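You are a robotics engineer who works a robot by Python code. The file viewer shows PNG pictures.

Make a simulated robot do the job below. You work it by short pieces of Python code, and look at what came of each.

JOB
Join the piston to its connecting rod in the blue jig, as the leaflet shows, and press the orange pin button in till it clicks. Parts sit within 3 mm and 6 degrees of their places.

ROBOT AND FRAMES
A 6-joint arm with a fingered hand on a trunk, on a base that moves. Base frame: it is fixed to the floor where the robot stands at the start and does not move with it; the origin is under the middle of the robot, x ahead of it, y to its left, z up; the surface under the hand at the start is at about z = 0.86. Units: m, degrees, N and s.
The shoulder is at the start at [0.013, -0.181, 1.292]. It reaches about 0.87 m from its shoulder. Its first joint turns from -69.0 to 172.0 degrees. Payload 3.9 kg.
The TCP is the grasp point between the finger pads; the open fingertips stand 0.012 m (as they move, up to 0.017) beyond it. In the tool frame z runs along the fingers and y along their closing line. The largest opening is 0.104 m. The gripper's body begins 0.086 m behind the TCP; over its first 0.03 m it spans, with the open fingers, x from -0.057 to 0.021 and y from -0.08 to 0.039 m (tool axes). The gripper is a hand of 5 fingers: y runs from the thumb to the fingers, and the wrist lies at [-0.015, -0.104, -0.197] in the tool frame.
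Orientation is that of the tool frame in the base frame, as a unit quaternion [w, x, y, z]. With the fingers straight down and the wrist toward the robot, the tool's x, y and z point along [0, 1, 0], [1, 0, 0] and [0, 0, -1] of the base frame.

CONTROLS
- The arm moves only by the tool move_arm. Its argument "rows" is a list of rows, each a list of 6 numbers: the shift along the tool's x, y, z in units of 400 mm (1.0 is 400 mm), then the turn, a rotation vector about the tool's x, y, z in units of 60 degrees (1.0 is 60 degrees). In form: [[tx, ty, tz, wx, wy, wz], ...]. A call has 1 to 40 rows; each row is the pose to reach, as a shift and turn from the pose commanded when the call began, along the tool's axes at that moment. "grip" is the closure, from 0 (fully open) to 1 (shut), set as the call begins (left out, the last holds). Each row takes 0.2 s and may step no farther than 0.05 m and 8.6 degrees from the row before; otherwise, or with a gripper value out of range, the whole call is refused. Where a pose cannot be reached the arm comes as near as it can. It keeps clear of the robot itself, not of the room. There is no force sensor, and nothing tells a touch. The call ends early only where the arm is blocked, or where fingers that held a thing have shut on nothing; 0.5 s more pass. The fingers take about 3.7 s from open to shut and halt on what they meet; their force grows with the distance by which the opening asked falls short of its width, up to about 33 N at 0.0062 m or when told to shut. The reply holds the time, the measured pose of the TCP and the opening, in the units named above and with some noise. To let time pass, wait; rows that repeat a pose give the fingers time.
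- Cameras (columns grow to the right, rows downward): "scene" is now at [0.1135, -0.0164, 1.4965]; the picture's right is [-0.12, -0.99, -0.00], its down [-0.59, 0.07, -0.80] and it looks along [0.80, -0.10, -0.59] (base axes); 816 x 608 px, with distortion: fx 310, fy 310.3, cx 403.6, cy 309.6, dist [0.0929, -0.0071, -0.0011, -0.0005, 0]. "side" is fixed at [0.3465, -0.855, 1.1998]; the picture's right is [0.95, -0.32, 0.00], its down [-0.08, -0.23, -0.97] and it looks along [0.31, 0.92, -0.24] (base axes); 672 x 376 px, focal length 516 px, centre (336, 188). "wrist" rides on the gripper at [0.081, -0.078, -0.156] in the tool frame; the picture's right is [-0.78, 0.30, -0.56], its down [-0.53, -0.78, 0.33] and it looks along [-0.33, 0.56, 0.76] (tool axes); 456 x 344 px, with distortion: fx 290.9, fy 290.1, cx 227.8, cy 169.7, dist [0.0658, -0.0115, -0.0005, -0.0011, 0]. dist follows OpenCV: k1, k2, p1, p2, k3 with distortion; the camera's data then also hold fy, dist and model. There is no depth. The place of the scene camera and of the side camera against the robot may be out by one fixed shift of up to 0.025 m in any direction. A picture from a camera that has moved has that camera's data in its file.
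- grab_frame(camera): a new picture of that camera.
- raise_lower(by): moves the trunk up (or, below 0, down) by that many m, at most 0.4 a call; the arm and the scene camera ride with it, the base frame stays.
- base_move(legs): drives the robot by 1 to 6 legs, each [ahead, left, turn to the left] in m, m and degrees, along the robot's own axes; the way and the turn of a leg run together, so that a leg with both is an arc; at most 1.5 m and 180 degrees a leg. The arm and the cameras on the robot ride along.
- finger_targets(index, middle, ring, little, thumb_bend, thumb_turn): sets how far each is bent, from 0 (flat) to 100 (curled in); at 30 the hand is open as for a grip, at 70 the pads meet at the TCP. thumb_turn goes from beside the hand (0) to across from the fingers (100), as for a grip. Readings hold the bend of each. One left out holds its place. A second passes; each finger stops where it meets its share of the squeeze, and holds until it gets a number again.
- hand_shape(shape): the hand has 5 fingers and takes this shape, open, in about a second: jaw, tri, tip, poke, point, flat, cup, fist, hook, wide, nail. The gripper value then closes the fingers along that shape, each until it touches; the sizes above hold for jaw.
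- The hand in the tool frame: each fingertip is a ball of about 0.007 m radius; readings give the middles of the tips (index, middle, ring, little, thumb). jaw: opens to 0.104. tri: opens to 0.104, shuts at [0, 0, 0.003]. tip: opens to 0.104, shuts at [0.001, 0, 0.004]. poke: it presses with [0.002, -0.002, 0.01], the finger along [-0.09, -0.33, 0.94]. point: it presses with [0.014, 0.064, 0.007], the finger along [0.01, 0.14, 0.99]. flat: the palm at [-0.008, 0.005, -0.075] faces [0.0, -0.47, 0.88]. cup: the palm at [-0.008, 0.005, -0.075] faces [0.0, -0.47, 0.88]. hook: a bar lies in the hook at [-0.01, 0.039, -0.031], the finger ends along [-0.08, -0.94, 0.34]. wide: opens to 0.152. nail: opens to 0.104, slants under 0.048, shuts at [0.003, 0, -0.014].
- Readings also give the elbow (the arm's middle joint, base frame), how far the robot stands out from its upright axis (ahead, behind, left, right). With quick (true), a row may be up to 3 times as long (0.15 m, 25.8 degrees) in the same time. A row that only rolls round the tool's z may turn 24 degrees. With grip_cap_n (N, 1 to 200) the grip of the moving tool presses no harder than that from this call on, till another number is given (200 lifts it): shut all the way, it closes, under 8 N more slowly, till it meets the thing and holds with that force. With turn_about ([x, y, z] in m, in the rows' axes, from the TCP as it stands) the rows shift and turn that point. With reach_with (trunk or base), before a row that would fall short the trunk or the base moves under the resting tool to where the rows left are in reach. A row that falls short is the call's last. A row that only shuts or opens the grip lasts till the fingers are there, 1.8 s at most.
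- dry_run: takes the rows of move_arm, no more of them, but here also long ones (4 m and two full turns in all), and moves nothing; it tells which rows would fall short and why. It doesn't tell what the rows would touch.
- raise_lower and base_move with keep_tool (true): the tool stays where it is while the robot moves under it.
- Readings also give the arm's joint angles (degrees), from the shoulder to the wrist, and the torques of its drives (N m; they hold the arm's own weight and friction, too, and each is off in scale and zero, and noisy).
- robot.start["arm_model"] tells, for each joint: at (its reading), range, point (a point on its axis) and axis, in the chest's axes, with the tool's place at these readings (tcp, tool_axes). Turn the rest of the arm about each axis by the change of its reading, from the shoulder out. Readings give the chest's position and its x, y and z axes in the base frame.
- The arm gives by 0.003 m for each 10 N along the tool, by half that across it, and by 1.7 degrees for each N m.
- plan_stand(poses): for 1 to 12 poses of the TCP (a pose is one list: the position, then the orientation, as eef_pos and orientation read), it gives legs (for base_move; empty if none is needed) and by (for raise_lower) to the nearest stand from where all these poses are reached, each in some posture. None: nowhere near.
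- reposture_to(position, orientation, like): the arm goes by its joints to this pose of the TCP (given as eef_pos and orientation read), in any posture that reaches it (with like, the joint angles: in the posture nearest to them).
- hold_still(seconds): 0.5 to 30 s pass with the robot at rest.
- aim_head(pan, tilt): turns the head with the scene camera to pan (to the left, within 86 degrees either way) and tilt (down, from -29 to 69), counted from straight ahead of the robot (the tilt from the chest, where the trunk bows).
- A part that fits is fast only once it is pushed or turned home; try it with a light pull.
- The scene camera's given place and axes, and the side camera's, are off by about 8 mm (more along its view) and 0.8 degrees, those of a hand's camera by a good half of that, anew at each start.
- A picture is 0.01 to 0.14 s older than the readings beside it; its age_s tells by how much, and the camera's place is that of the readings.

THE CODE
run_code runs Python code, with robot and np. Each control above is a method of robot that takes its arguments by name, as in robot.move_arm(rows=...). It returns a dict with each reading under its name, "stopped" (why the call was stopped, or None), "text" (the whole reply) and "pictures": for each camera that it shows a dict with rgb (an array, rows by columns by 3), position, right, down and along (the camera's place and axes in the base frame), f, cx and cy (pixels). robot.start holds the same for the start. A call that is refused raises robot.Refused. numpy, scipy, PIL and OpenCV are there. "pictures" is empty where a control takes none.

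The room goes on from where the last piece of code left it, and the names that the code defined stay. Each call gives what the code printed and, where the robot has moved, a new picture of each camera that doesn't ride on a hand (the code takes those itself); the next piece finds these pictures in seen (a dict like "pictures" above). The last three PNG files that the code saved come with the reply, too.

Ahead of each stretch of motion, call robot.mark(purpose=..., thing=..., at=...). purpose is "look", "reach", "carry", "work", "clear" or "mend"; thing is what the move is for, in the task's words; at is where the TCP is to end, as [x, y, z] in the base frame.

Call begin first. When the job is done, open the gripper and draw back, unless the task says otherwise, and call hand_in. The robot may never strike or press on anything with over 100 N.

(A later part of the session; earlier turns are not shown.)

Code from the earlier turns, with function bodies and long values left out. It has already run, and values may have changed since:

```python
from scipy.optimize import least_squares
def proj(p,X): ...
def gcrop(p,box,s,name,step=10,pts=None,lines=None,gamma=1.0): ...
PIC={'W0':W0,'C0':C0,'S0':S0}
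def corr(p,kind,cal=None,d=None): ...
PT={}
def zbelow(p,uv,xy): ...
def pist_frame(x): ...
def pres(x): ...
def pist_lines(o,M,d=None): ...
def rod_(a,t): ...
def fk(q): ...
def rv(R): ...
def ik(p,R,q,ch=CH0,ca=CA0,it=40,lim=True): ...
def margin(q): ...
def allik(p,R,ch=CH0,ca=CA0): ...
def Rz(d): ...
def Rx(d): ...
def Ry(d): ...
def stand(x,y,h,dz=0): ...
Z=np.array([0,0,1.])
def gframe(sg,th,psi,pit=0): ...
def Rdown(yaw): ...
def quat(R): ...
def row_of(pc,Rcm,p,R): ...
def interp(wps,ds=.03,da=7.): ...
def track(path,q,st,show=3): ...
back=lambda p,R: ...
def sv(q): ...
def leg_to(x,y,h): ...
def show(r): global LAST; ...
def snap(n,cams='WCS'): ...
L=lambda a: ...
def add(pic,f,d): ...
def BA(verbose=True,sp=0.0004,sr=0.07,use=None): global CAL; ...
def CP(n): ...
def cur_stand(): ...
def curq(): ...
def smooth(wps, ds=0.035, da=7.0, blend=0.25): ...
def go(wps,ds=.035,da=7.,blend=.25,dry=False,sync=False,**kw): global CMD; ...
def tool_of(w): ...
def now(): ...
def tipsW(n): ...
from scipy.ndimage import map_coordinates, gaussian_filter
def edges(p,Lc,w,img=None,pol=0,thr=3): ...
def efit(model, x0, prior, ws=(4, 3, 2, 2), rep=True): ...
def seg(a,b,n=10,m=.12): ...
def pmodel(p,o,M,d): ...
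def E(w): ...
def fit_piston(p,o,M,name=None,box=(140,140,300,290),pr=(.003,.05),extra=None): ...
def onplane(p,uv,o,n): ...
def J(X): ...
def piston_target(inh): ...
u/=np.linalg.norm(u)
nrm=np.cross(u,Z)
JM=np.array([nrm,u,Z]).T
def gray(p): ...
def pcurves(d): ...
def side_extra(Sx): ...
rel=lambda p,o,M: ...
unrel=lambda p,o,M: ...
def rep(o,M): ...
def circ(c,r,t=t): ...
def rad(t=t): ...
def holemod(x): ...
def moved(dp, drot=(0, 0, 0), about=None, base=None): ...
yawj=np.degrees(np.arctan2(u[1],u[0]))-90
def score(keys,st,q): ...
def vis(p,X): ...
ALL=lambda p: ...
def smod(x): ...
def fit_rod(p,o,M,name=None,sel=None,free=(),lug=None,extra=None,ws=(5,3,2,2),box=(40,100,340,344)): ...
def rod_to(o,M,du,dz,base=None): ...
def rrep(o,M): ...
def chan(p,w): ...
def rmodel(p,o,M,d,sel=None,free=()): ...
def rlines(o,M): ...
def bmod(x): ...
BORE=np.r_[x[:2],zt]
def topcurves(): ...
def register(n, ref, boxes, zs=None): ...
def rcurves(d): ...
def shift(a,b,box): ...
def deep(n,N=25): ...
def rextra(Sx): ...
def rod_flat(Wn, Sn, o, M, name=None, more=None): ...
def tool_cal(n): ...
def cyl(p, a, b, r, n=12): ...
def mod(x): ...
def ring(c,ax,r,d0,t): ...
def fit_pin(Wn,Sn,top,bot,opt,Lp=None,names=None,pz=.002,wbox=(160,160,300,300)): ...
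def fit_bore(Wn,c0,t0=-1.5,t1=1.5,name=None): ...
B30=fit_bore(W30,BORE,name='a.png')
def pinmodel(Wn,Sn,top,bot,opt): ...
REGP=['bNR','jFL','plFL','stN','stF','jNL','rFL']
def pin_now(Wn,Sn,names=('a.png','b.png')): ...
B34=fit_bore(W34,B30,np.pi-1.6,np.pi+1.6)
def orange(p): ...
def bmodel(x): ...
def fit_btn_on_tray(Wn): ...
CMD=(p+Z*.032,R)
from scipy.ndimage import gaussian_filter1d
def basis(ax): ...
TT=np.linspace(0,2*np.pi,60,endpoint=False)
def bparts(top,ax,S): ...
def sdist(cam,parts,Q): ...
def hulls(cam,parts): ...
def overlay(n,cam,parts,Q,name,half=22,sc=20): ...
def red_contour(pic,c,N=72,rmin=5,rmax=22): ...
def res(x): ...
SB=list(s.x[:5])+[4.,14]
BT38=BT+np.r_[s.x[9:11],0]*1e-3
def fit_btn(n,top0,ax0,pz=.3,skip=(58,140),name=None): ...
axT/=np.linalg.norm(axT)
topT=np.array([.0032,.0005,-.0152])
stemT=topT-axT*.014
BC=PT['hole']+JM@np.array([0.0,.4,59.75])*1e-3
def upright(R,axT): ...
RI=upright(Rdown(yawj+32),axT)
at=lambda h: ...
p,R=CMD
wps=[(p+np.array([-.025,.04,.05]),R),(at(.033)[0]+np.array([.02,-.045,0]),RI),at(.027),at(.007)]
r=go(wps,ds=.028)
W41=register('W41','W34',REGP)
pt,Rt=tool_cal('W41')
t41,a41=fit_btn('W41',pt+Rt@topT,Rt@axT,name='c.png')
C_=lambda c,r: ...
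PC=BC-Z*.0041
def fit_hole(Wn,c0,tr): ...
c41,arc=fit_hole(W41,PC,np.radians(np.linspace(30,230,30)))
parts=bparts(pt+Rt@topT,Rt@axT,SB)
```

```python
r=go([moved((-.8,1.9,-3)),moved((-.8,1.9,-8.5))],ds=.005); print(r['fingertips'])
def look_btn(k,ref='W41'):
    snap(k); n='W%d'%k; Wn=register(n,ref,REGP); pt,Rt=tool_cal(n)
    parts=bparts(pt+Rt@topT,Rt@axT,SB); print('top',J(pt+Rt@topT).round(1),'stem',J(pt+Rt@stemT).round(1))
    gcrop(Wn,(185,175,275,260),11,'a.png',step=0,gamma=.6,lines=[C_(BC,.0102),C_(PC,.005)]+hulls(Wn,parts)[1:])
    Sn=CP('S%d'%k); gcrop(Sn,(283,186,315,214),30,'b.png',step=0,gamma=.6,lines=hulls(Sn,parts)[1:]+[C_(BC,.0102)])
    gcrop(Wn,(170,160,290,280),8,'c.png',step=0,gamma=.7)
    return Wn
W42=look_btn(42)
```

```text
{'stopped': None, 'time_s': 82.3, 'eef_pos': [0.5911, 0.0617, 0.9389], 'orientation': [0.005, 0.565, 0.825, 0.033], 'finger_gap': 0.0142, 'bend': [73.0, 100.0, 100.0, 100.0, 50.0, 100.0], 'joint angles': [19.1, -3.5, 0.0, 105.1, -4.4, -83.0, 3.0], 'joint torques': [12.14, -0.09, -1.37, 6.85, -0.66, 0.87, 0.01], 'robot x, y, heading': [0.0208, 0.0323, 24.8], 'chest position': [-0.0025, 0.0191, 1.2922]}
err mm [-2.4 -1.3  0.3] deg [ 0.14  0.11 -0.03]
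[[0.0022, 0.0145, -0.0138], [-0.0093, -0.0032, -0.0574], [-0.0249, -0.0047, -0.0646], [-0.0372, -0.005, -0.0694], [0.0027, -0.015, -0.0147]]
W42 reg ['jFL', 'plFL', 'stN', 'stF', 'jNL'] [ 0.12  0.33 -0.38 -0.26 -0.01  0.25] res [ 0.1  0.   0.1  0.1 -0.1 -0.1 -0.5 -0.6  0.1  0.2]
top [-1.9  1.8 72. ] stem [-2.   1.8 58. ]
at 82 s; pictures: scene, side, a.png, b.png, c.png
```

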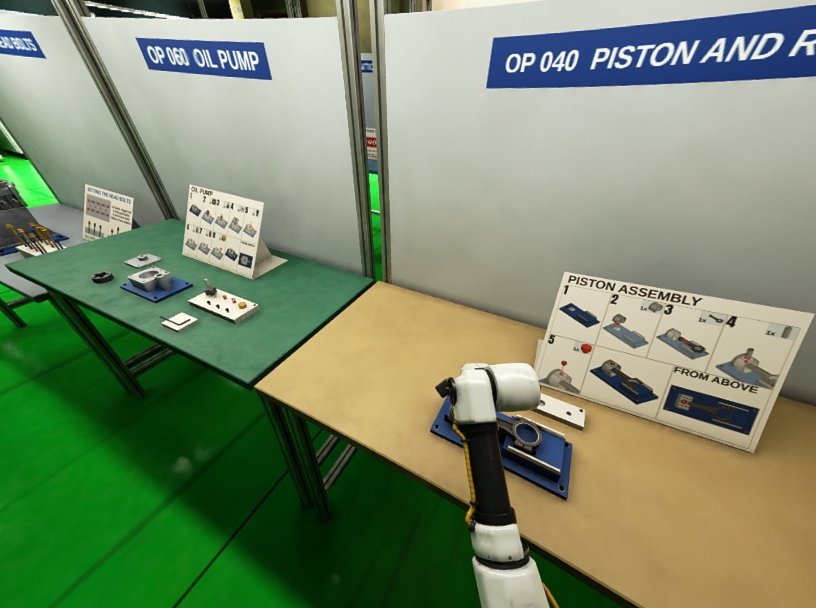

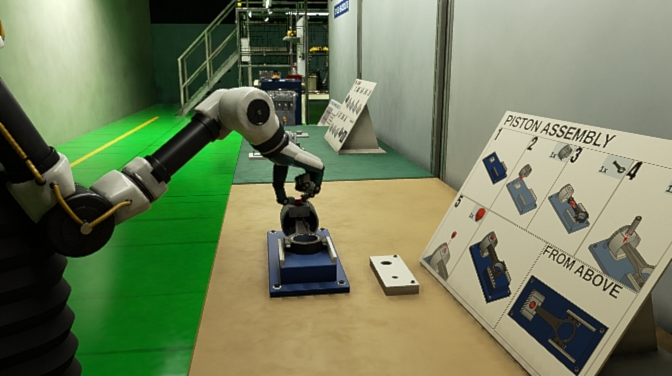

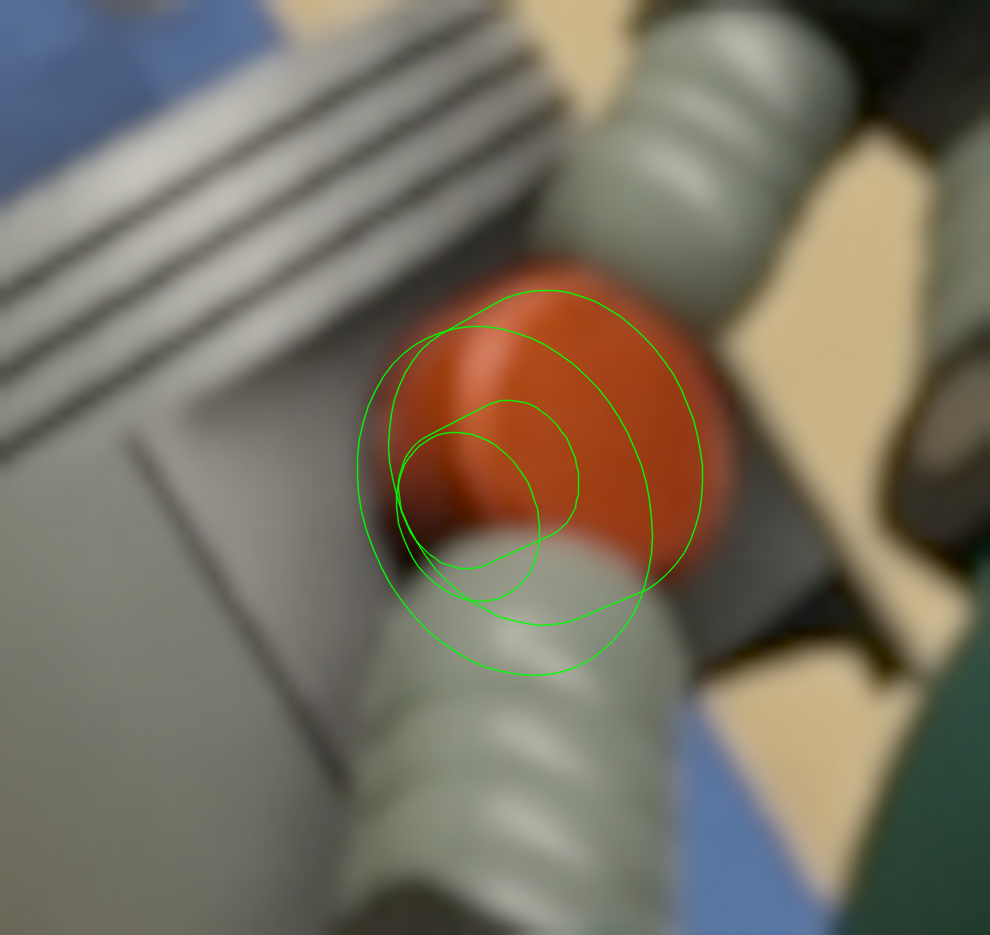

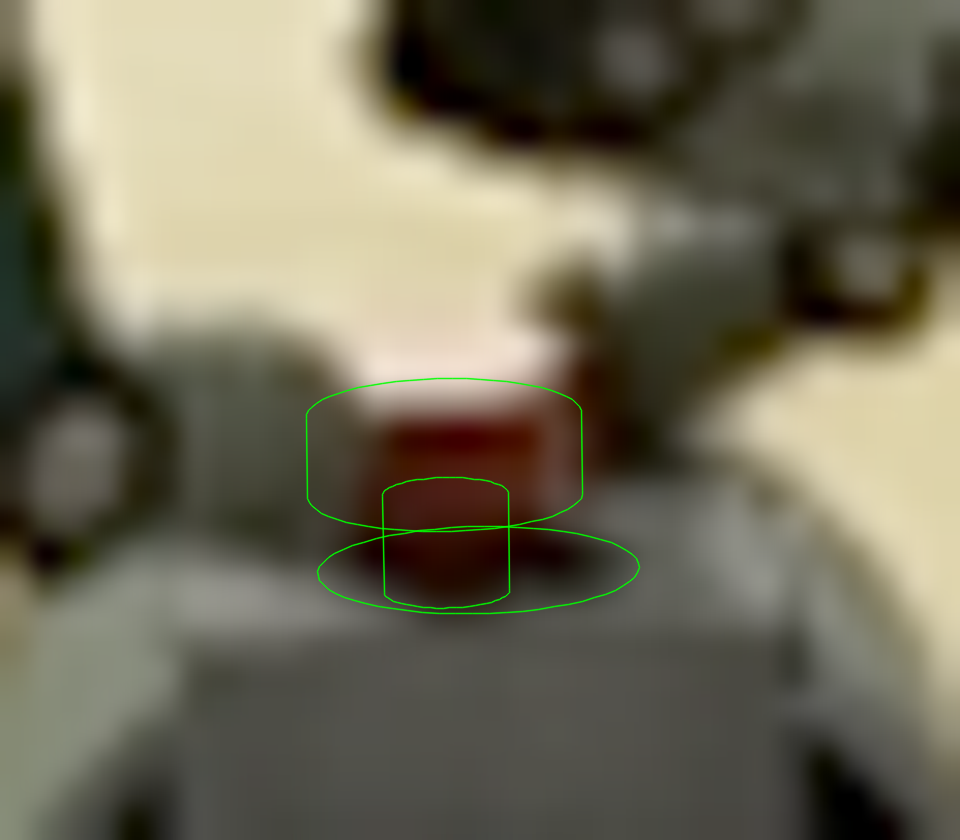

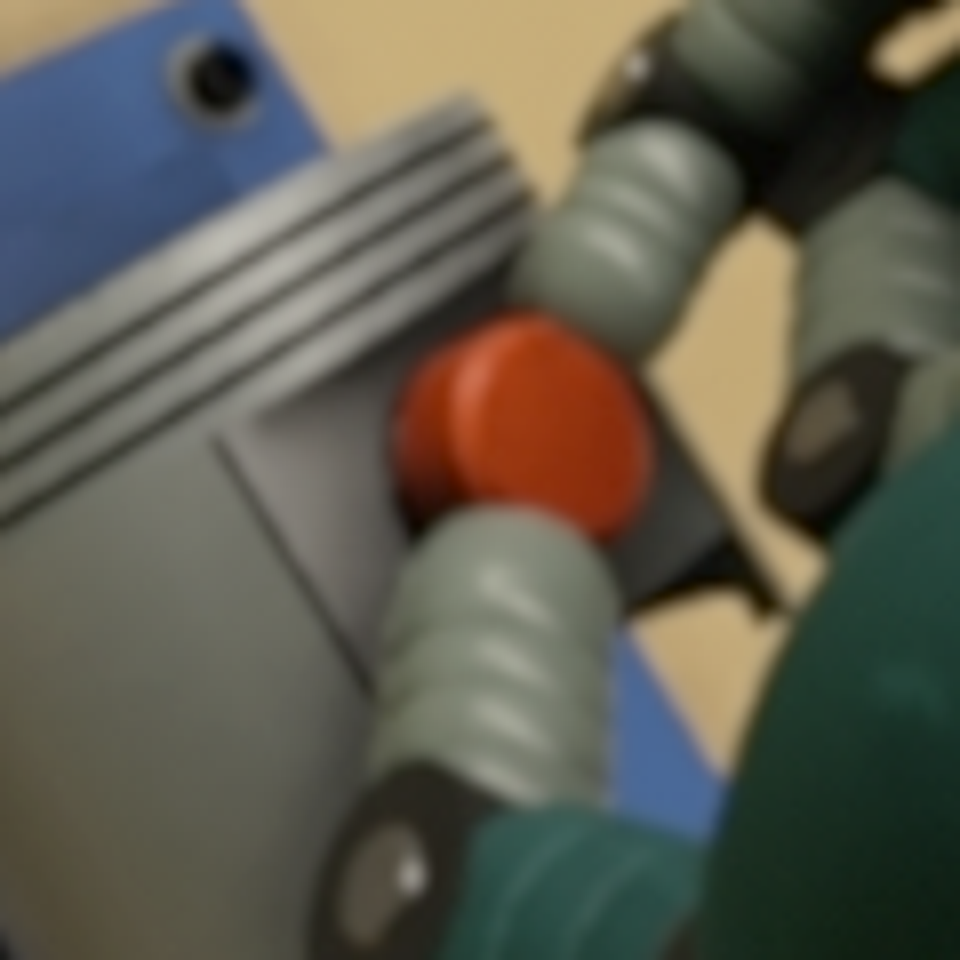

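```python
r=go([moved((1.6,-1.4,-1.2))],ds=.005); print(r['fingertips'])
W43=look_btn(43)
```

```text
{'stopped': None, 'time_s': 82.9, 'eef_pos': [0.5937, 0.0604, 0.9374], 'orientation': [0.005, 0.565, 0.825, 0.033], 'finger_gap': 0.0142, 'bend': [73.0, 100.0, 100.0, 100.0, 50.0, 100.0], 'joint angles': [19.0, -3.0, 0.0, 104.8, -4.0, -82.7, 3.2], 'joint torques': [14.22, 0.86, -0.72, 5.99, -0.55, 0.92, 0.05], 'robot x, y, heading': [0.0208, 0.0323, 24.8], 'chest position': [-0.0023, 0.019, 1.2922]}
err mm [-1.1 -1.  -0. ] deg [ 0.14  0.11 -0.03]
[[0.0022, 0.0145, -0.0138], [-0.0093, -0.0032, -0.0574], [-0.0249, -0.0047, -0.0646], [-0.0372, -0.005, -0.0694], [0.0027, -0.015, -0.0147]]
W43 reg ['jFL', 'plFL', 'stN', 'stF', 'jNL'] [ 0.29  0.52  0.12  0.18 -0.4   0.13] res [ 0.2 -0.   0.1  0.   0.1 -0.2 -0.8 -0.  -0.   0.1]
top [-0.2  0.3 70.3] stem [-0.2  0.3 56.3]
at 83 s; pictures: scene, side, a.png, b.png, c.png
```

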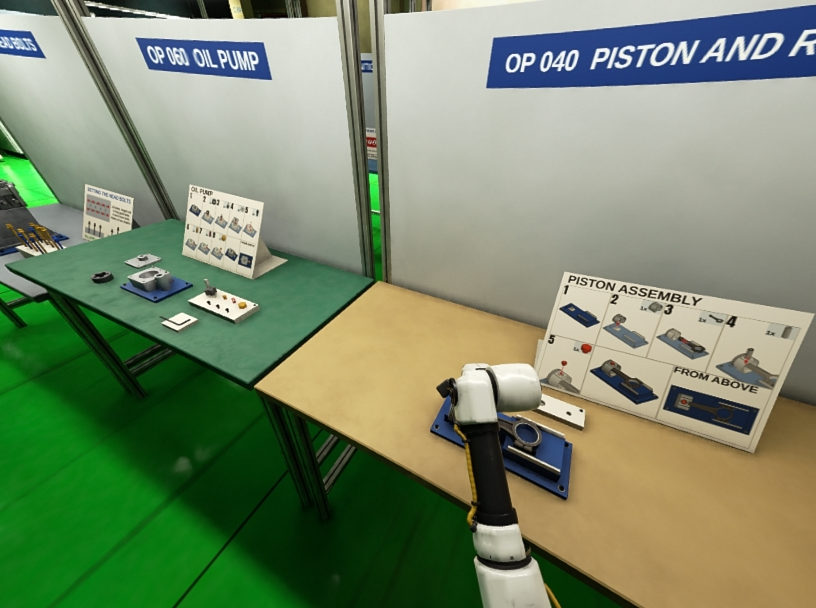

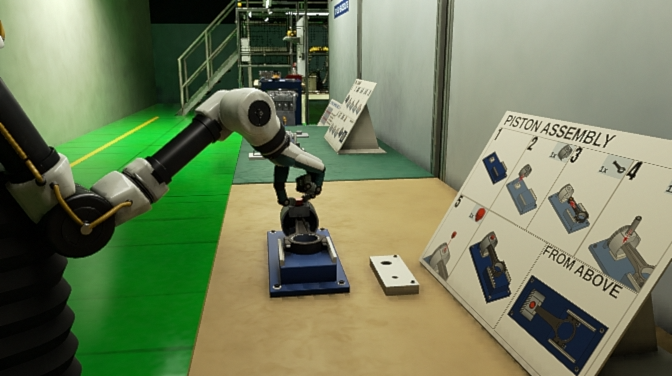

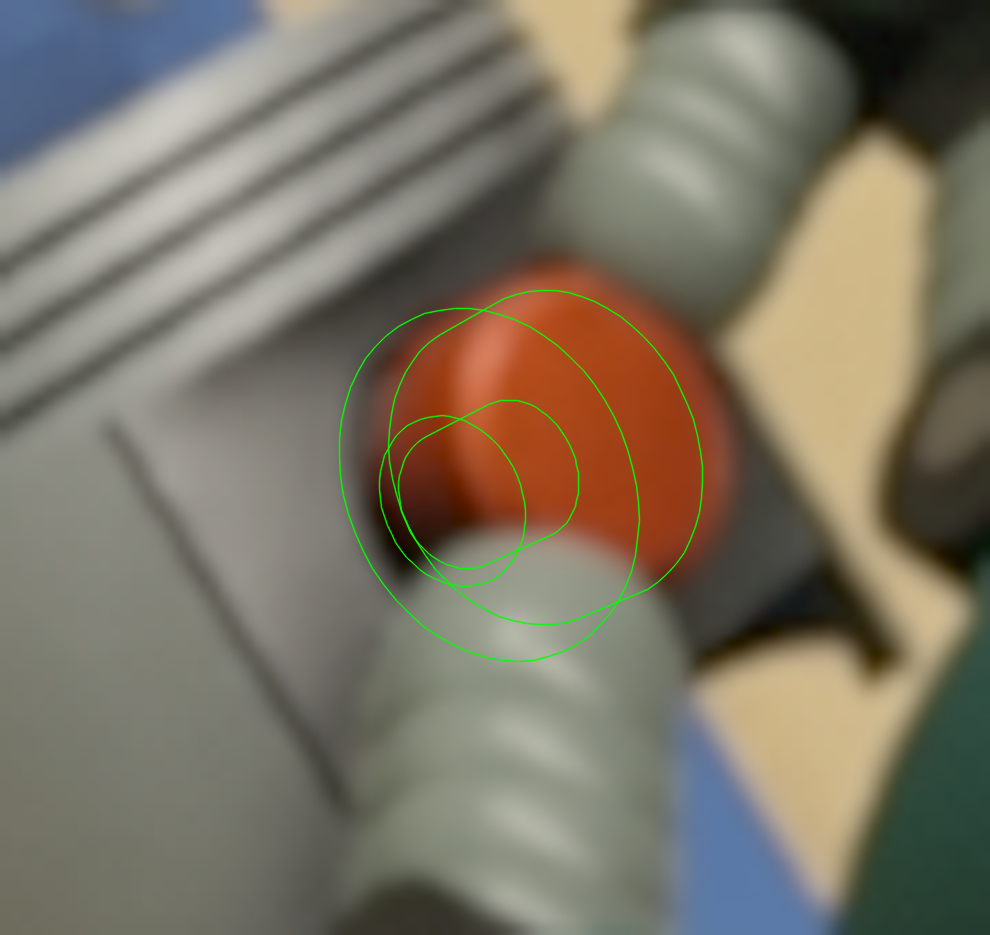

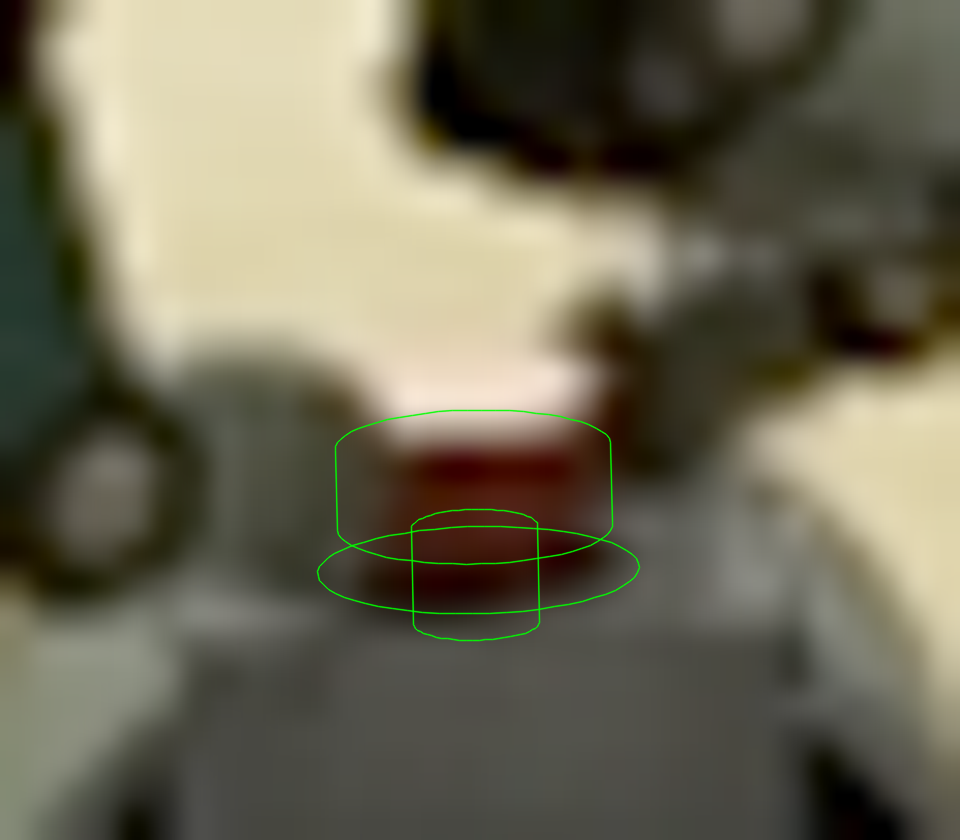

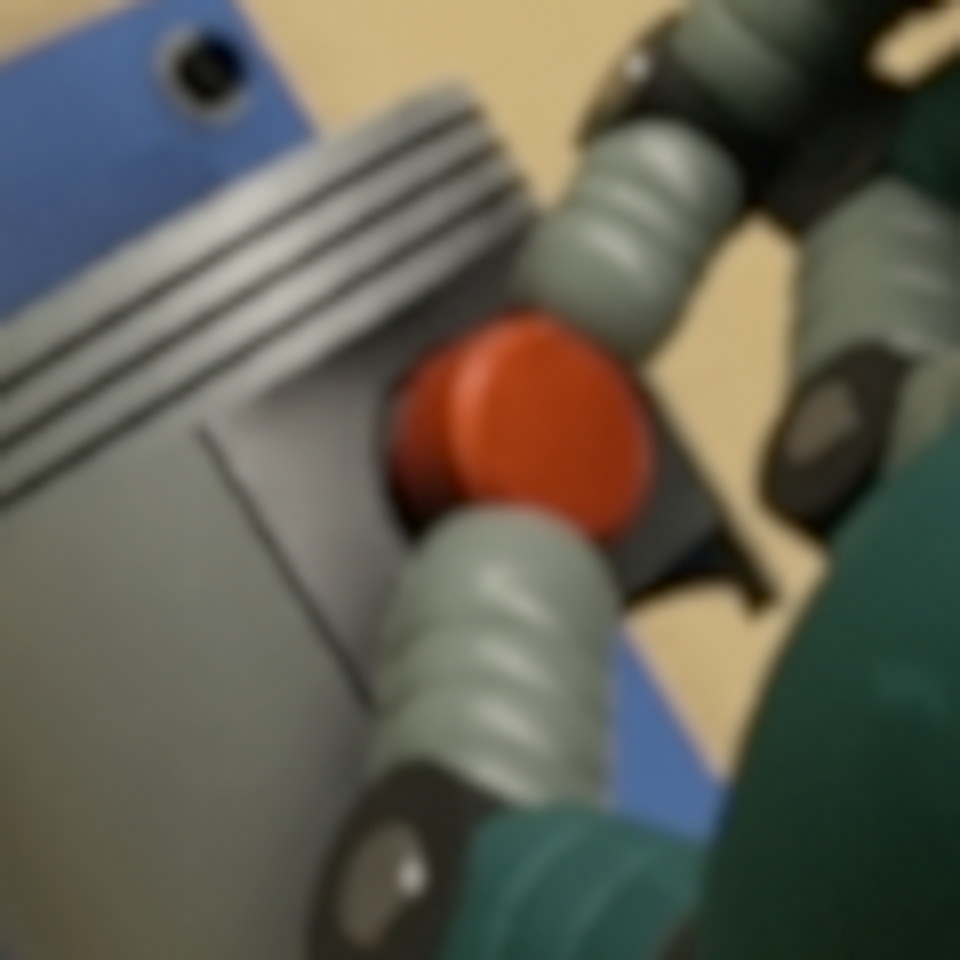

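```python
r=go([moved((0,0,-2.5))],ds=.005); print(r['fingertips'])
W44=look_btn(44)
print('button',shift(PIC['W43'],PIC['W44'],(224,202,246,221)),'thumb',shift(PIC['W43'],PIC['W44'],(222,226,244,258)),'index',shift(PIC['W43'],PIC['W44'],(240,178,258,200)))
```

```text
{'stopped': None, 'time_s': 83.6, 'eef_pos': [0.5925, 0.0603, 0.9352], 'orientation': [0.005, 0.565, 0.825, 0.033], 'finger_gap': 0.0142, 'bend': [73.0, 100.0, 100.0, 100.0, 50.0, 100.0], 'joint angles': [18.9, -3.0, 0.0, 104.7, -4.0, -82.3, 3.2], 'joint torques': [12.04, -0.36, -0.73, 5.75, -0.62, 0.84, 0.11], 'robot x, y, heading': [0.0208, 0.0323, 24.8], 'chest position': [-0.0024, 0.0191, 1.2922]}
err mm [-2.3 -1.1  0.3] deg [ 0.14  0.11 -0.03]
[[0.0022, 0.0145, -0.0138], [-0.0093, -0.0032, -0.0574], [-0.0249, -0.0047, -0.0646], [-0.0372, -0.005, -0.0694], [0.0027, -0.015, -0.0147]]
W44 reg ['jFL', 'plFL', 'stN', 'stF', 'jNL'] [ 0.3   0.71  0.1   0.38 -0.52 -0.43] res [ 0.3 -0.   0.1 -0.   0.  -0.3 -1.1  0.2 -0.   0. ]
top [-0.   0.6 68.7] stem [-0.   0.6 54.7]
button (array([0.14, 0.03]), np.float64(0.996)) thumb (array([ 0.02, -0.03]), np.float64(0.999)) index (array([0.02, 0.01]), np.float64(1.0))
at 84 s; pictures: scene, side, a.png, b.png, c.png
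```

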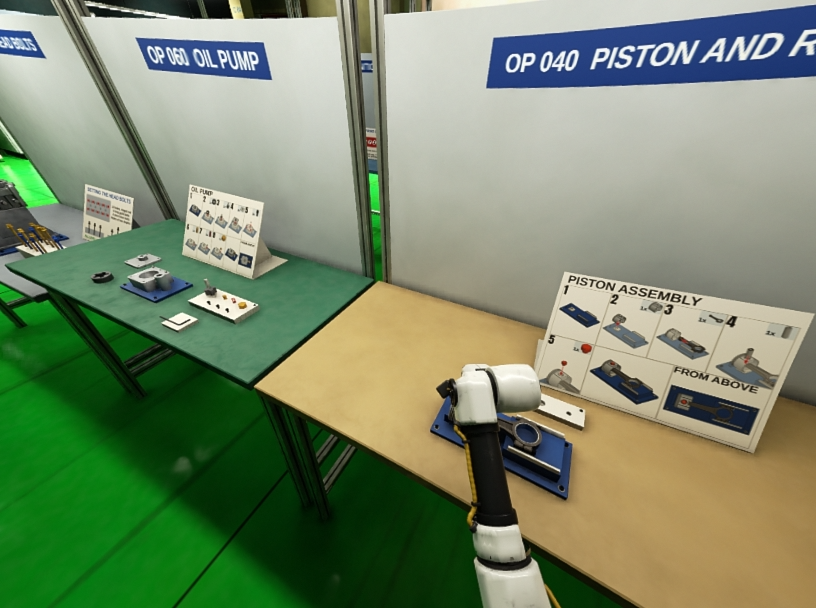

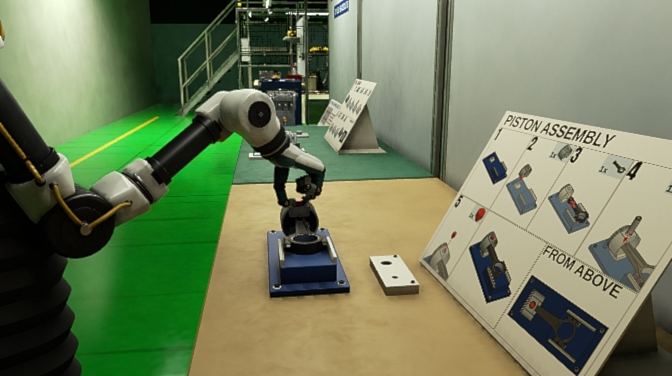

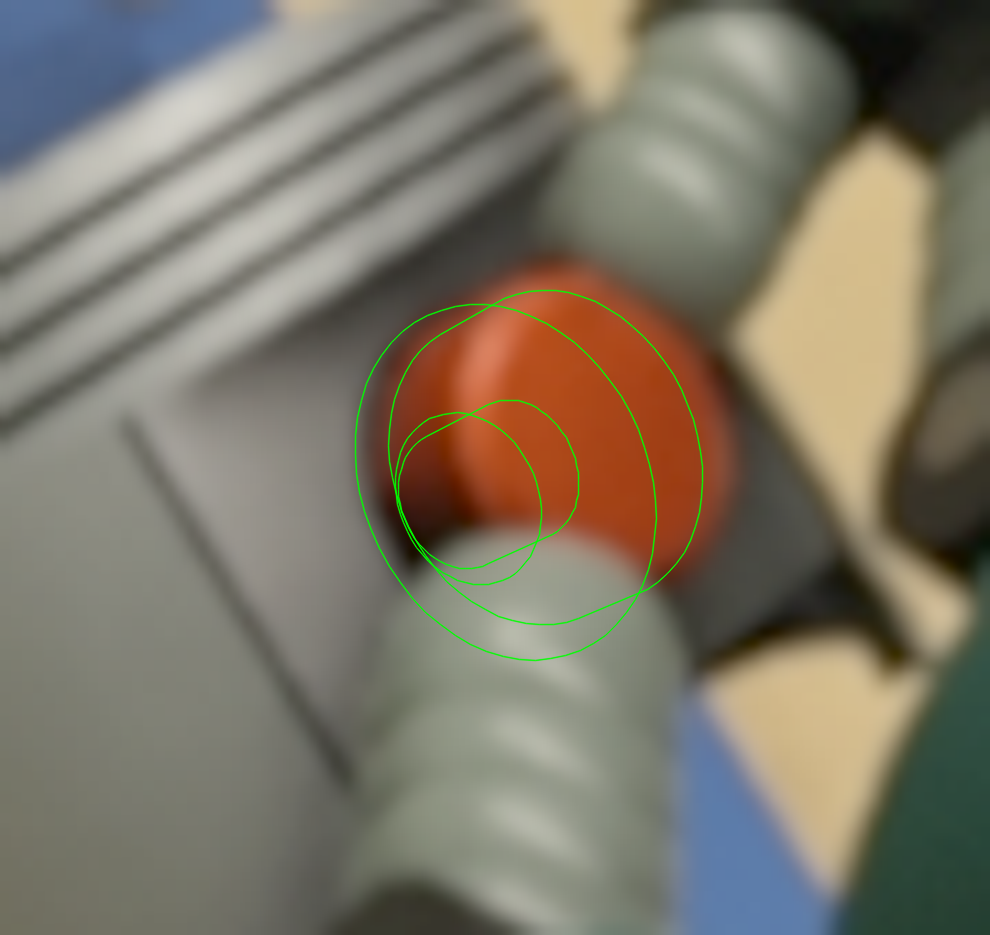

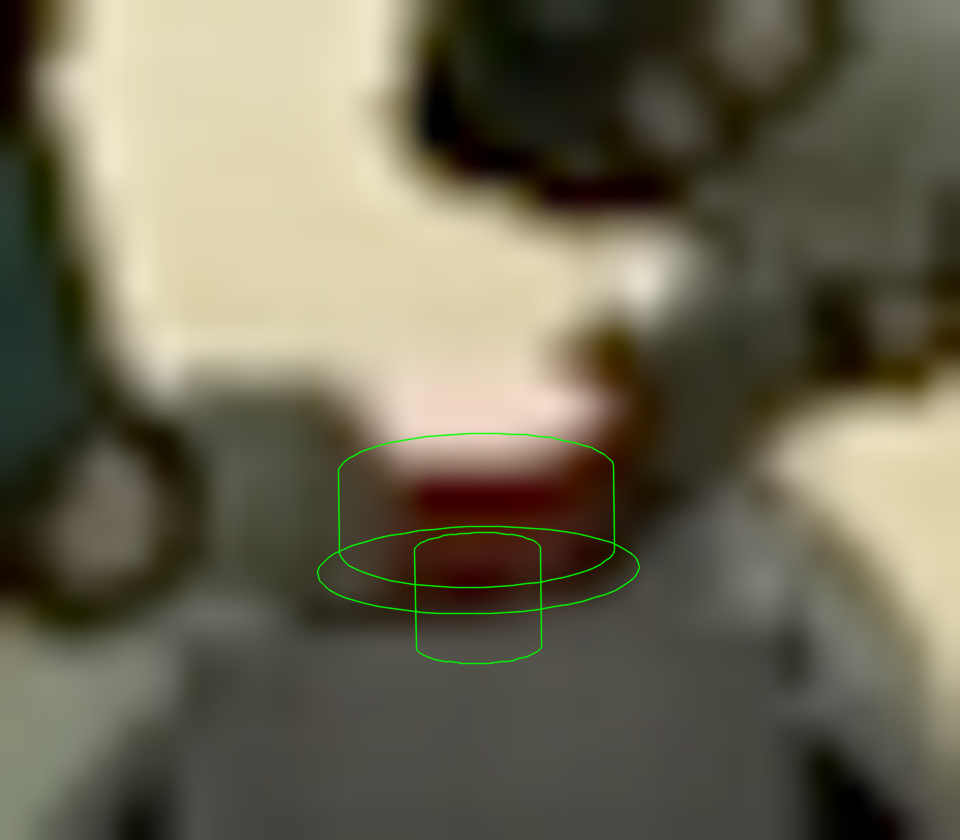

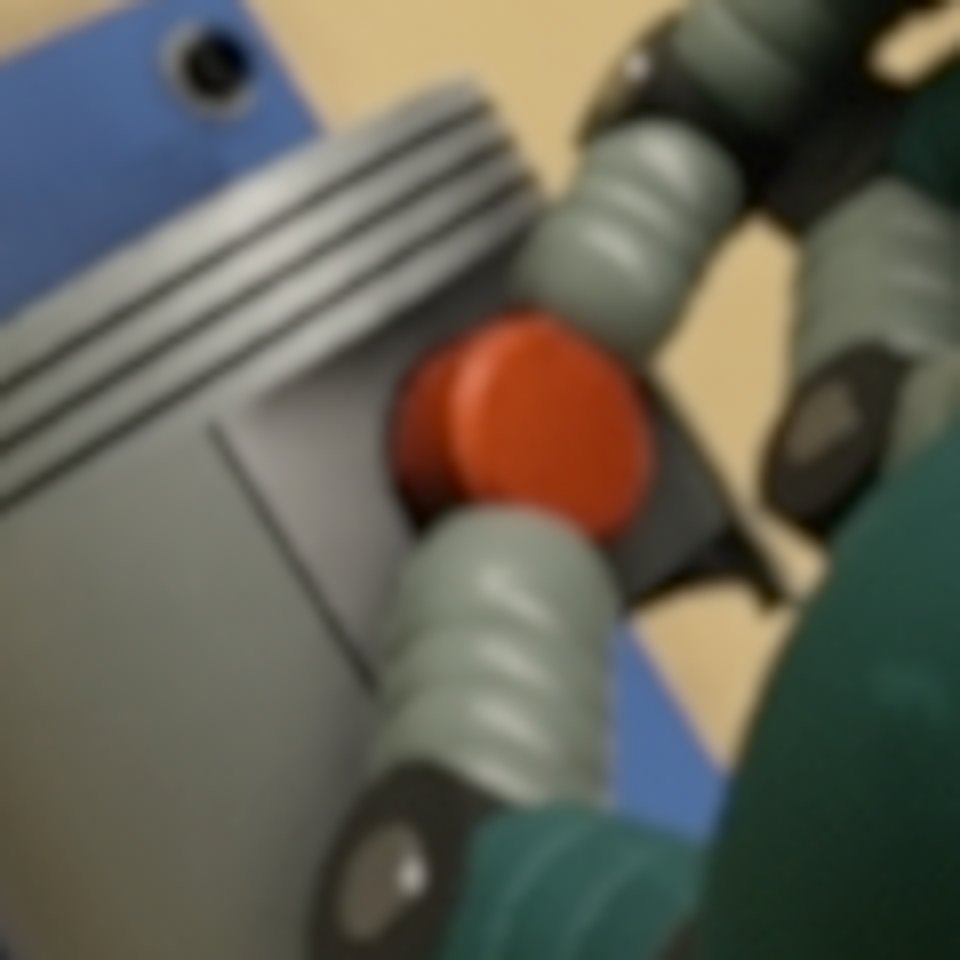

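```python
robot.mark(purpose='clear',thing='orange pin button',at=L(CMD[0]+Z*.045))
r=robot.move_arm(rows=[[0]*6],grip=.76); show(r); print(r['fingertips'])
snap(45); W45=register('W45','W41',REGP)
def show_btn(k,h=7.,box=(170,160,290,280),sc=8):
    Wn=CP('W%d'%k); Sn=CP('S%d'%k)
    gcrop(Wn,box,sc,'a.png',step=0,gamma=.7)
    gcrop(Sn,(280,184,318,216),26,'b.png',step=0,gamma=.6)
show_btn(45)
```

```text
{'stopped': None, 'time_s': 84.7, 'eef_pos': [0.5924, 0.0605, 0.9351], 'orientation': [0.005, 0.565, 0.825, 0.033], 'finger_gap': 0.0243, 'bend': [72.0, 100.0, 100.0, 100.0, 50.0, 100.0], 'joint angles': [18.9, -3.0, 0.0, 104.6, -4.0, -82.4, 3.2], 'joint torques': [11.92, 0.59, -0.63, 5.77, -0.57, 0.75, 0.02], 'robot x, y, heading': [0.0208, 0.0323, 24.8], 'chest position': [-0.0025, 0.0191, 1.2922]}
[[0.0022, 0.0187, -0.0138], [-0.0093, -0.0032, -0.0574], [-0.0249, -0.0047, -0.0646], [-0.0372, -0.005, -0.0694], [0.0032, -0.0202, -0.0155]]
W45 reg ['jFL', 'plFL', 'stN', 'stF', 'jNL'] [ 0.35  0.74  0.02  0.42 -0.58 -0.35] res [ 0.3 -0.   0.1 -0.1 -0.  -0.3 -1.4  0.3 -0.   0. ]
at 85 s; pictures: scene, side, a.png, b.png
```

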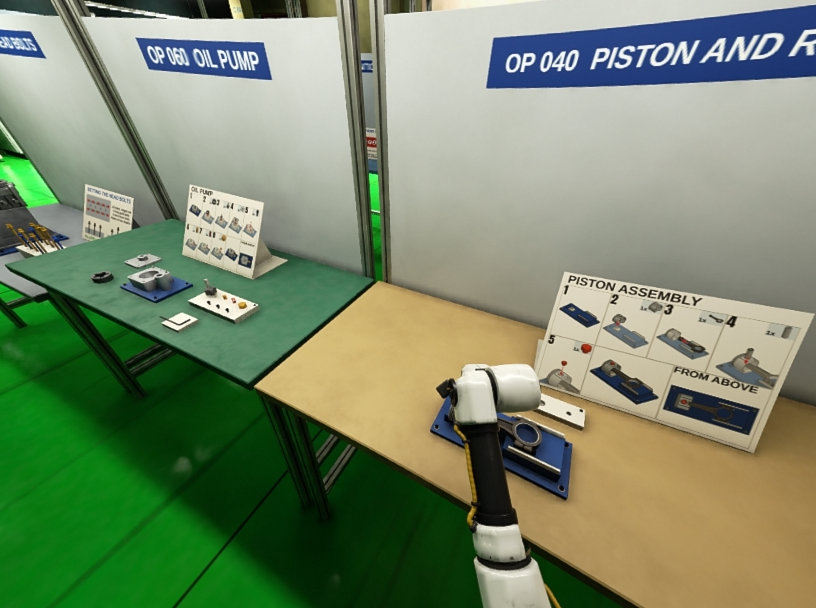

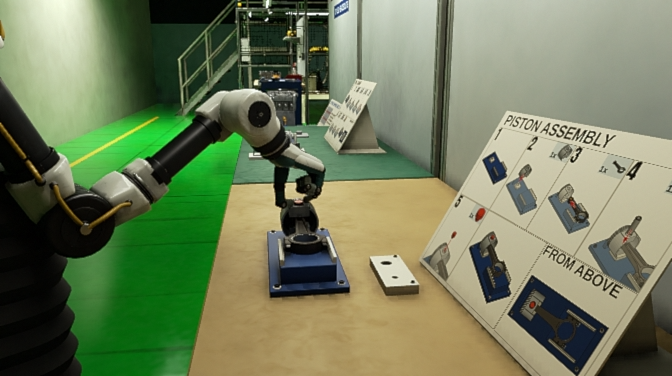

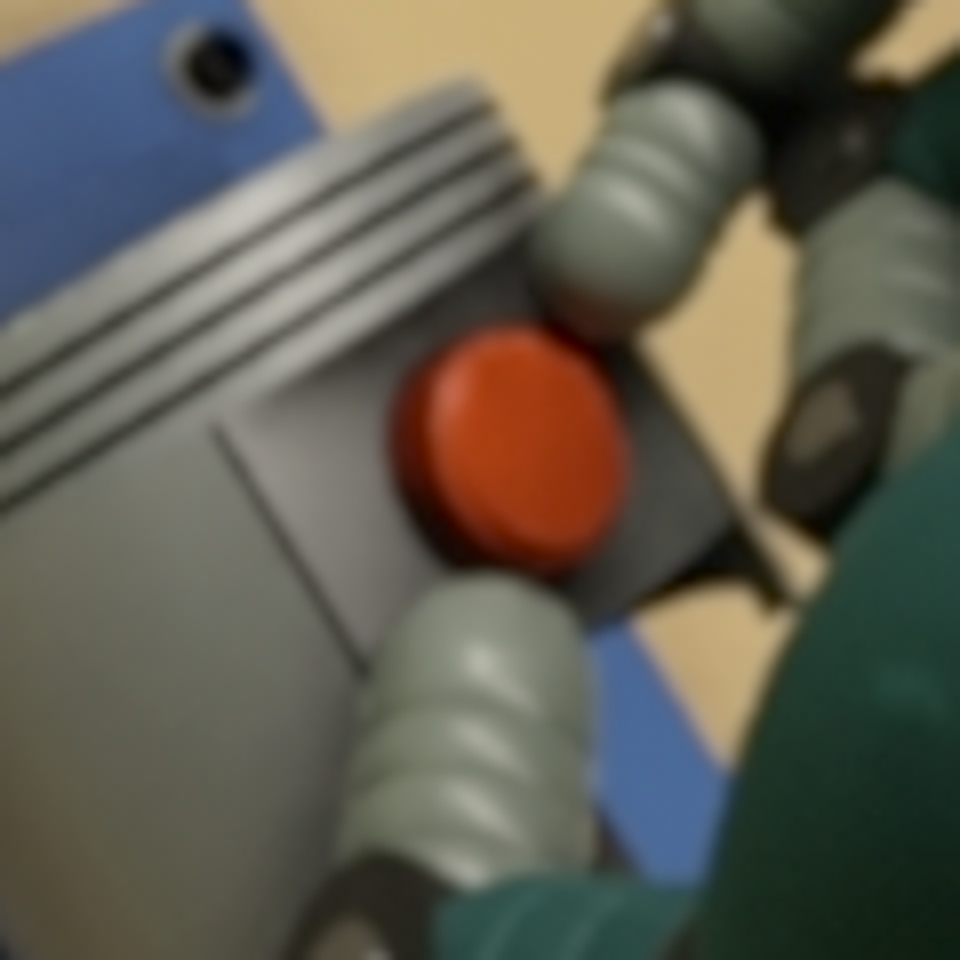

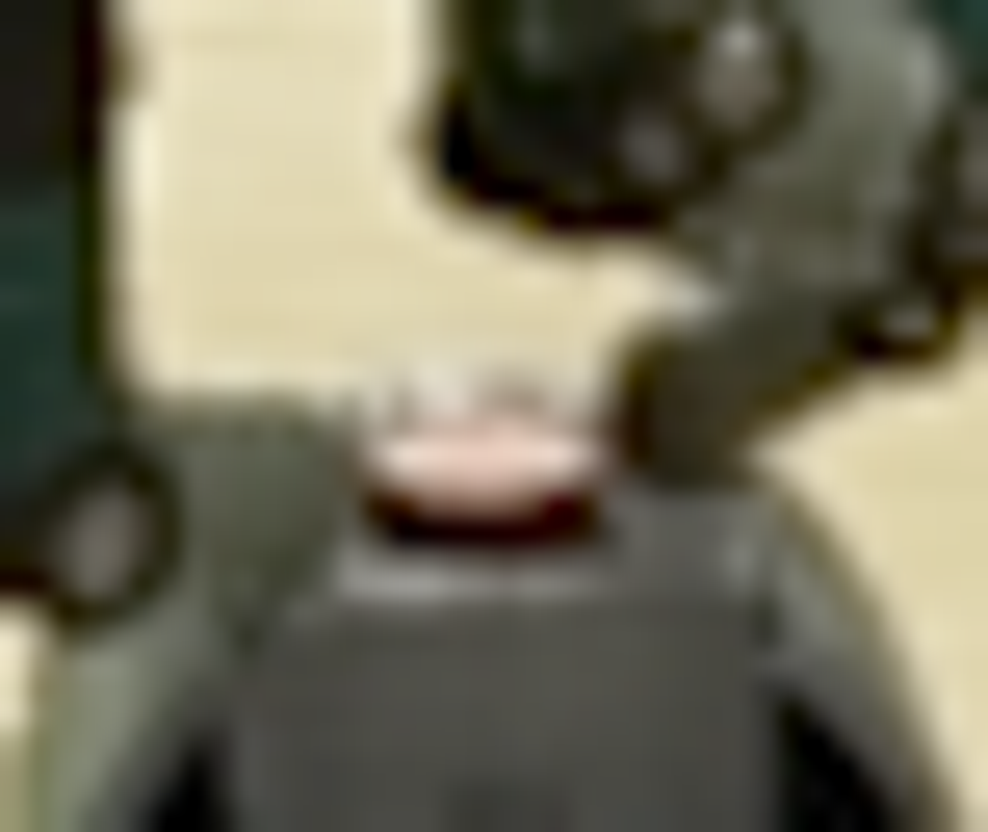

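```python
def head_fit(n,top0,freez=True,name=None,tr=None):
    cam=CP(n); a=PIC[n]['rgb'].astype(float); ch=a[...,0]-a[...,2]*.5; top=top0.copy()
    tr=np.radians(np.arange(0,360,8) if tr is None else tr); D=np.cos(tr)[:,None]*nrm+np.sin(tr)[:,None]*u
    rr=np.arange(.0065,.0112,.00005)
    for it in range(4):
        R_=[]
        for d in D:
            q=proj(cam,top-Z*.0012+rr[:,None]*d); v=map_coordinates(ch,[q[:,1],q[:,0]],order=3); g=-gaussian_filter1d(v,5,order=1); k=np.argmax(g)
            w=np.clip(g-g[k]*.5,0,None)*(np.abs(np.arange(len(g))-k)<25); R_.append((w*rr).sum()/w.sum())
        R_=np.array(R_); s=least_squares(lambda x:(x[0]+x[1]*np.cos(tr)+x[2]*np.sin(tr)-R_*1e3)/.15,[8.7,0,0],loss='cauchy')
        top=top+(nrm*s.x[1]+u*s.x[2])*1e-3
        if freez:
            d=top-cam['position']; top=top-d*((top-top0)@nrm)/(d@nrm)
    print(n,'r',s.x[0].round(2),'top',J(top).round(2),'above flat',((top-BC)[2]*1e3).round(2))
    if name:
        c=proj(cam,top)[0].astype(int); gcrop(cam,(c[0]-28,c[1]-26,c[0]+26,c[1]+26),18,name,step=0,gamma=.6,lines=[C_(top-Z*.0012,s.x[0]*1e-3),C_(BC,.0102)])
    return top
print(J(BT38)); head_fit('W38',BT38,freez=False)
BC2=BC-nrm*.0002
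T45=head_fit('W45',BC2+Z*.005,name='a.png')
gcrop(CP('S45'),(286,192,312,212),36,'b.png',step=0,gamma=.6,lines=[C_(T45,.008),C_(BC,.0102)])
RP=Rdown(yawj+32); pk=np.array([.002,-.002,.01])
atp=lambda h:(BC2+Z*h-RP@pk,RP)
go([atp(.03),atp(.008),atp(-.012)],dry=True); print(atp(.03)[0],CMD[0])
```

```text
[ 136.137  -210.2408    2.4755]
W38 r 8.83 top [ 136.88 -209.76    2.48] above flat -57.27
W45 r 8.95 top [-0.2   0.91 66.5 ] above flat 6.75
0 [0.595 0.062 0.95 ] [ 21.  -3. 104.  -5. -85.   3.] dq 3.0  elb [ 0.23 -0.05  0.99] wr [0.5  0.   1.14]
3 [0.595 0.062 0.939] [ 22.  -4. 101.  -6. -86.   2.] dq 2.0  elb [ 0.23 -0.04  1.  ] wr [0.5  0.01 1.14]
4 every row is in reach
fingertips at the last pose, as now bent (base frame): [[0.611, 0.071, 0.954], [0.594, 0.053, 0.997], [0.598, 0.037, 1.004], [0.602, 0.026, 1.009], [0.574, 0.058, 0.956]]
[0.5949 0.0624 0.9814] [0.5948 0.0614 0.9349]
at 85 s; pictures: scene, side, a.png, b.png
```

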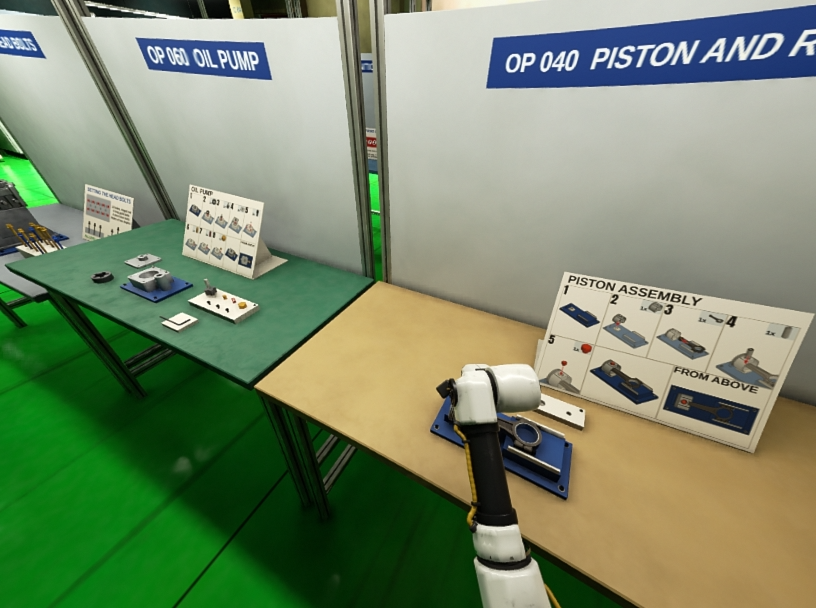

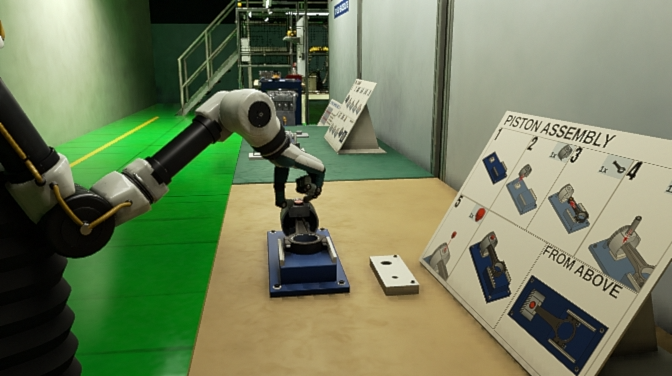

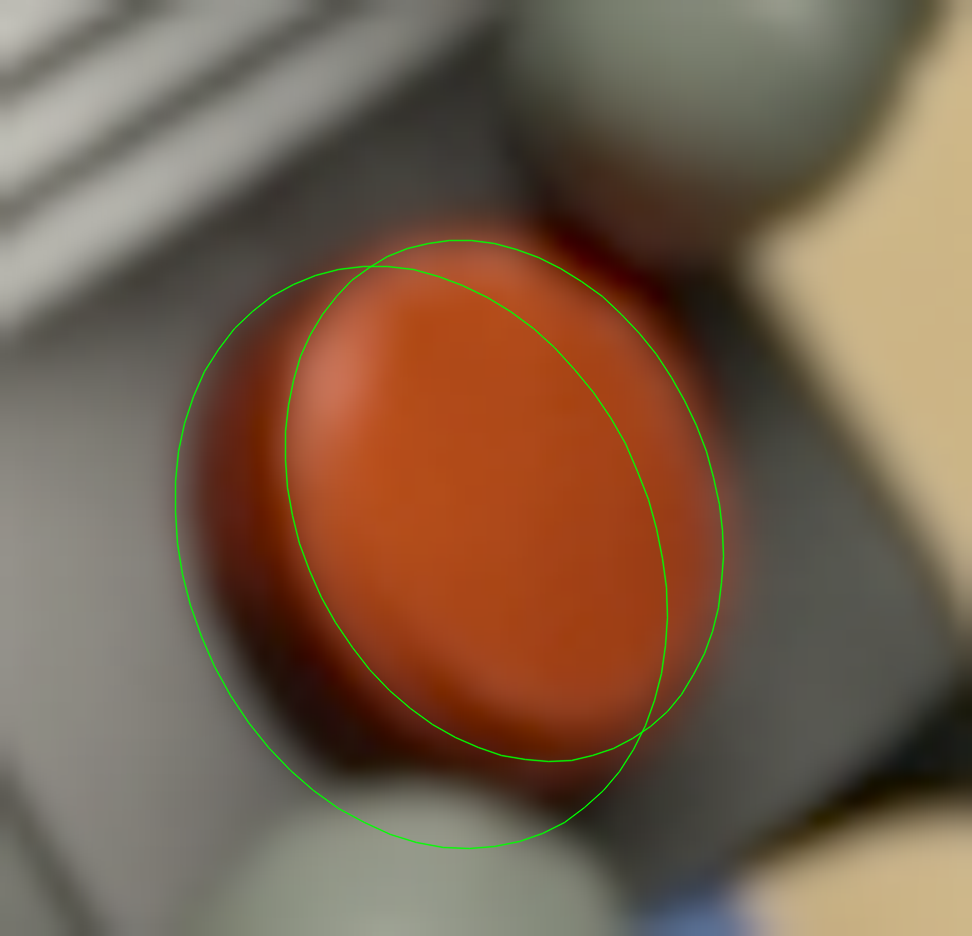

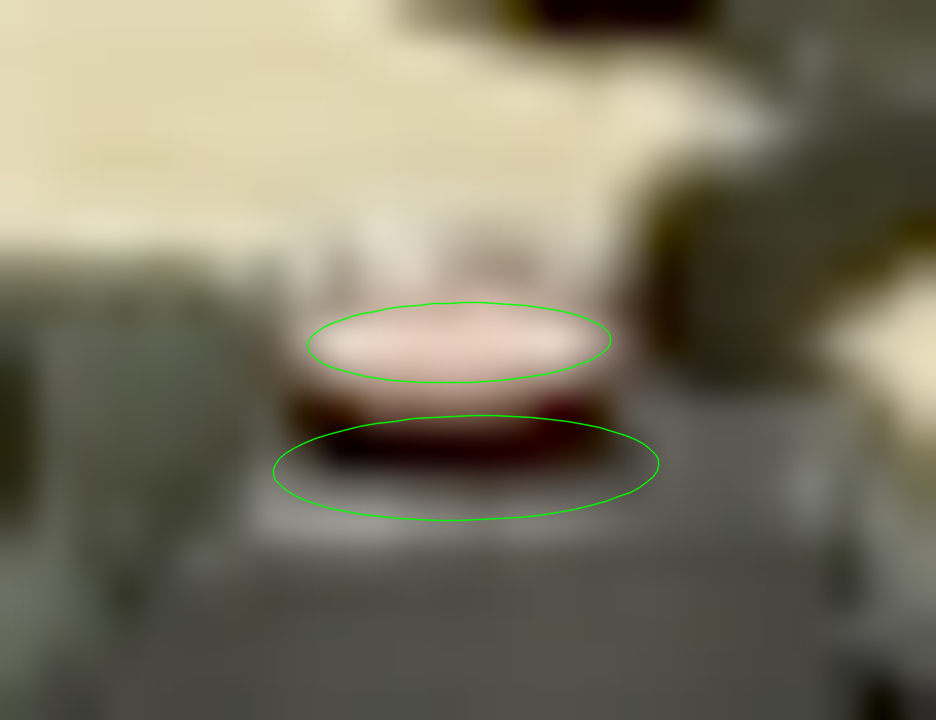

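```python
robot.mark(purpose='clear',thing='orange pin button',at=L(atp(.022)[0]))
r=go([moved((0,0,14)),atp(.022)],ds=.018,grip_cap_n=200)
robot.mark(purpose='reach',thing='orange pin button',at=L(atp(.007)[0]))
r=robot.hand_shape(shape='poke'); show(r); print(r['fingertips'])
snap(46); W46=register('W46','W41',REGP); pt,Rt=tool_cal('W46')
T46=head_fit('W46',BC2+Z*.006,name='c.png')
tip=pt+Rt@np.array(r['fingertips'][0]); print('tip ball',J(tip).round(1),'press pt',J(pt+Rt@pk).round(1))
gcrop(W46,(130,150,290,300),6,'a.png',step=0,gamma=.7,pts=[tip,T46])
gcrop(CP('S46'),(270,165,330,225),16,'b.png',step=0,gamma=.6,pts=[tip,T46])
```

```text
{'stopped': None, 'time_s': 86.0, 'eef_pos': [0.5928, 0.0616, 0.9737], 'orientation': [-0.003, 0.565, 0.825, 0.001], 'finger_gap': 0.0255, 'bend': [71.0, 93.0, 96.0, 96.0, 50.0, 100.0], 'joint angles': [24.7, -4.2, 0.0, 105.3, -6.3, -92.3, 1.9], 'joint torques': [14.52, 0.58, -1.3, 5.79, -0.61, 0.79, 0.04], 'robot x, y, heading': [0.0208, 0.0323, 24.8], 'chest position': [-0.0022, 0.0192, 1.2922]}
err mm [-2.1 -0.8  0.3] deg [ 0.29  0.22 -0.04]
{'stopped': None, 'time_s': 87.6, 'eef_pos': [0.5931, 0.0615, 0.9738], 'orientation': [-0.002, 0.565, 0.825, 0.001], 'finger_gap': 0.0, 'bend': [67.0, 91.0, 91.0, 92.0, 100.0, 96.0], 'joint angles': [24.7, -4.2, 0.0, 105.3, -6.2, -92.2, 1.9], 'joint torques': [13.8, -0.06, -1.16, 5.24, -0.55, 0.68, 0.07], 'robot x, y, heading': [0.0208, 0.0323, 24.8], 'chest position': [-0.0023, 0.0192, 1.2922]}
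[[0.0017, 0.0055, 0.0041], [-0.0104, -0.0024, -0.0451], [-0.0246, -0.0089, -0.0496], [-0.0379, -0.0089, -0.0546], [0.0101, 0.0013, -0.0395]]
W46 reg ['jFL', 'plFL', 'jNL'] [ 0.38 -0.16 -0.18 -0.13 -0.19  0.43] res [-0.1  0.1 -0.1 -0.2  0.1  0. ]
W46 r 9.05 top [-0.2  0.6 66. ] above flat 6.25
tip ball [ 4.5  3.7 87.8] press pt [-2.1  0.  81.9]
at 88 s; pictures: scene, side, c.png, a.png, b.png
```

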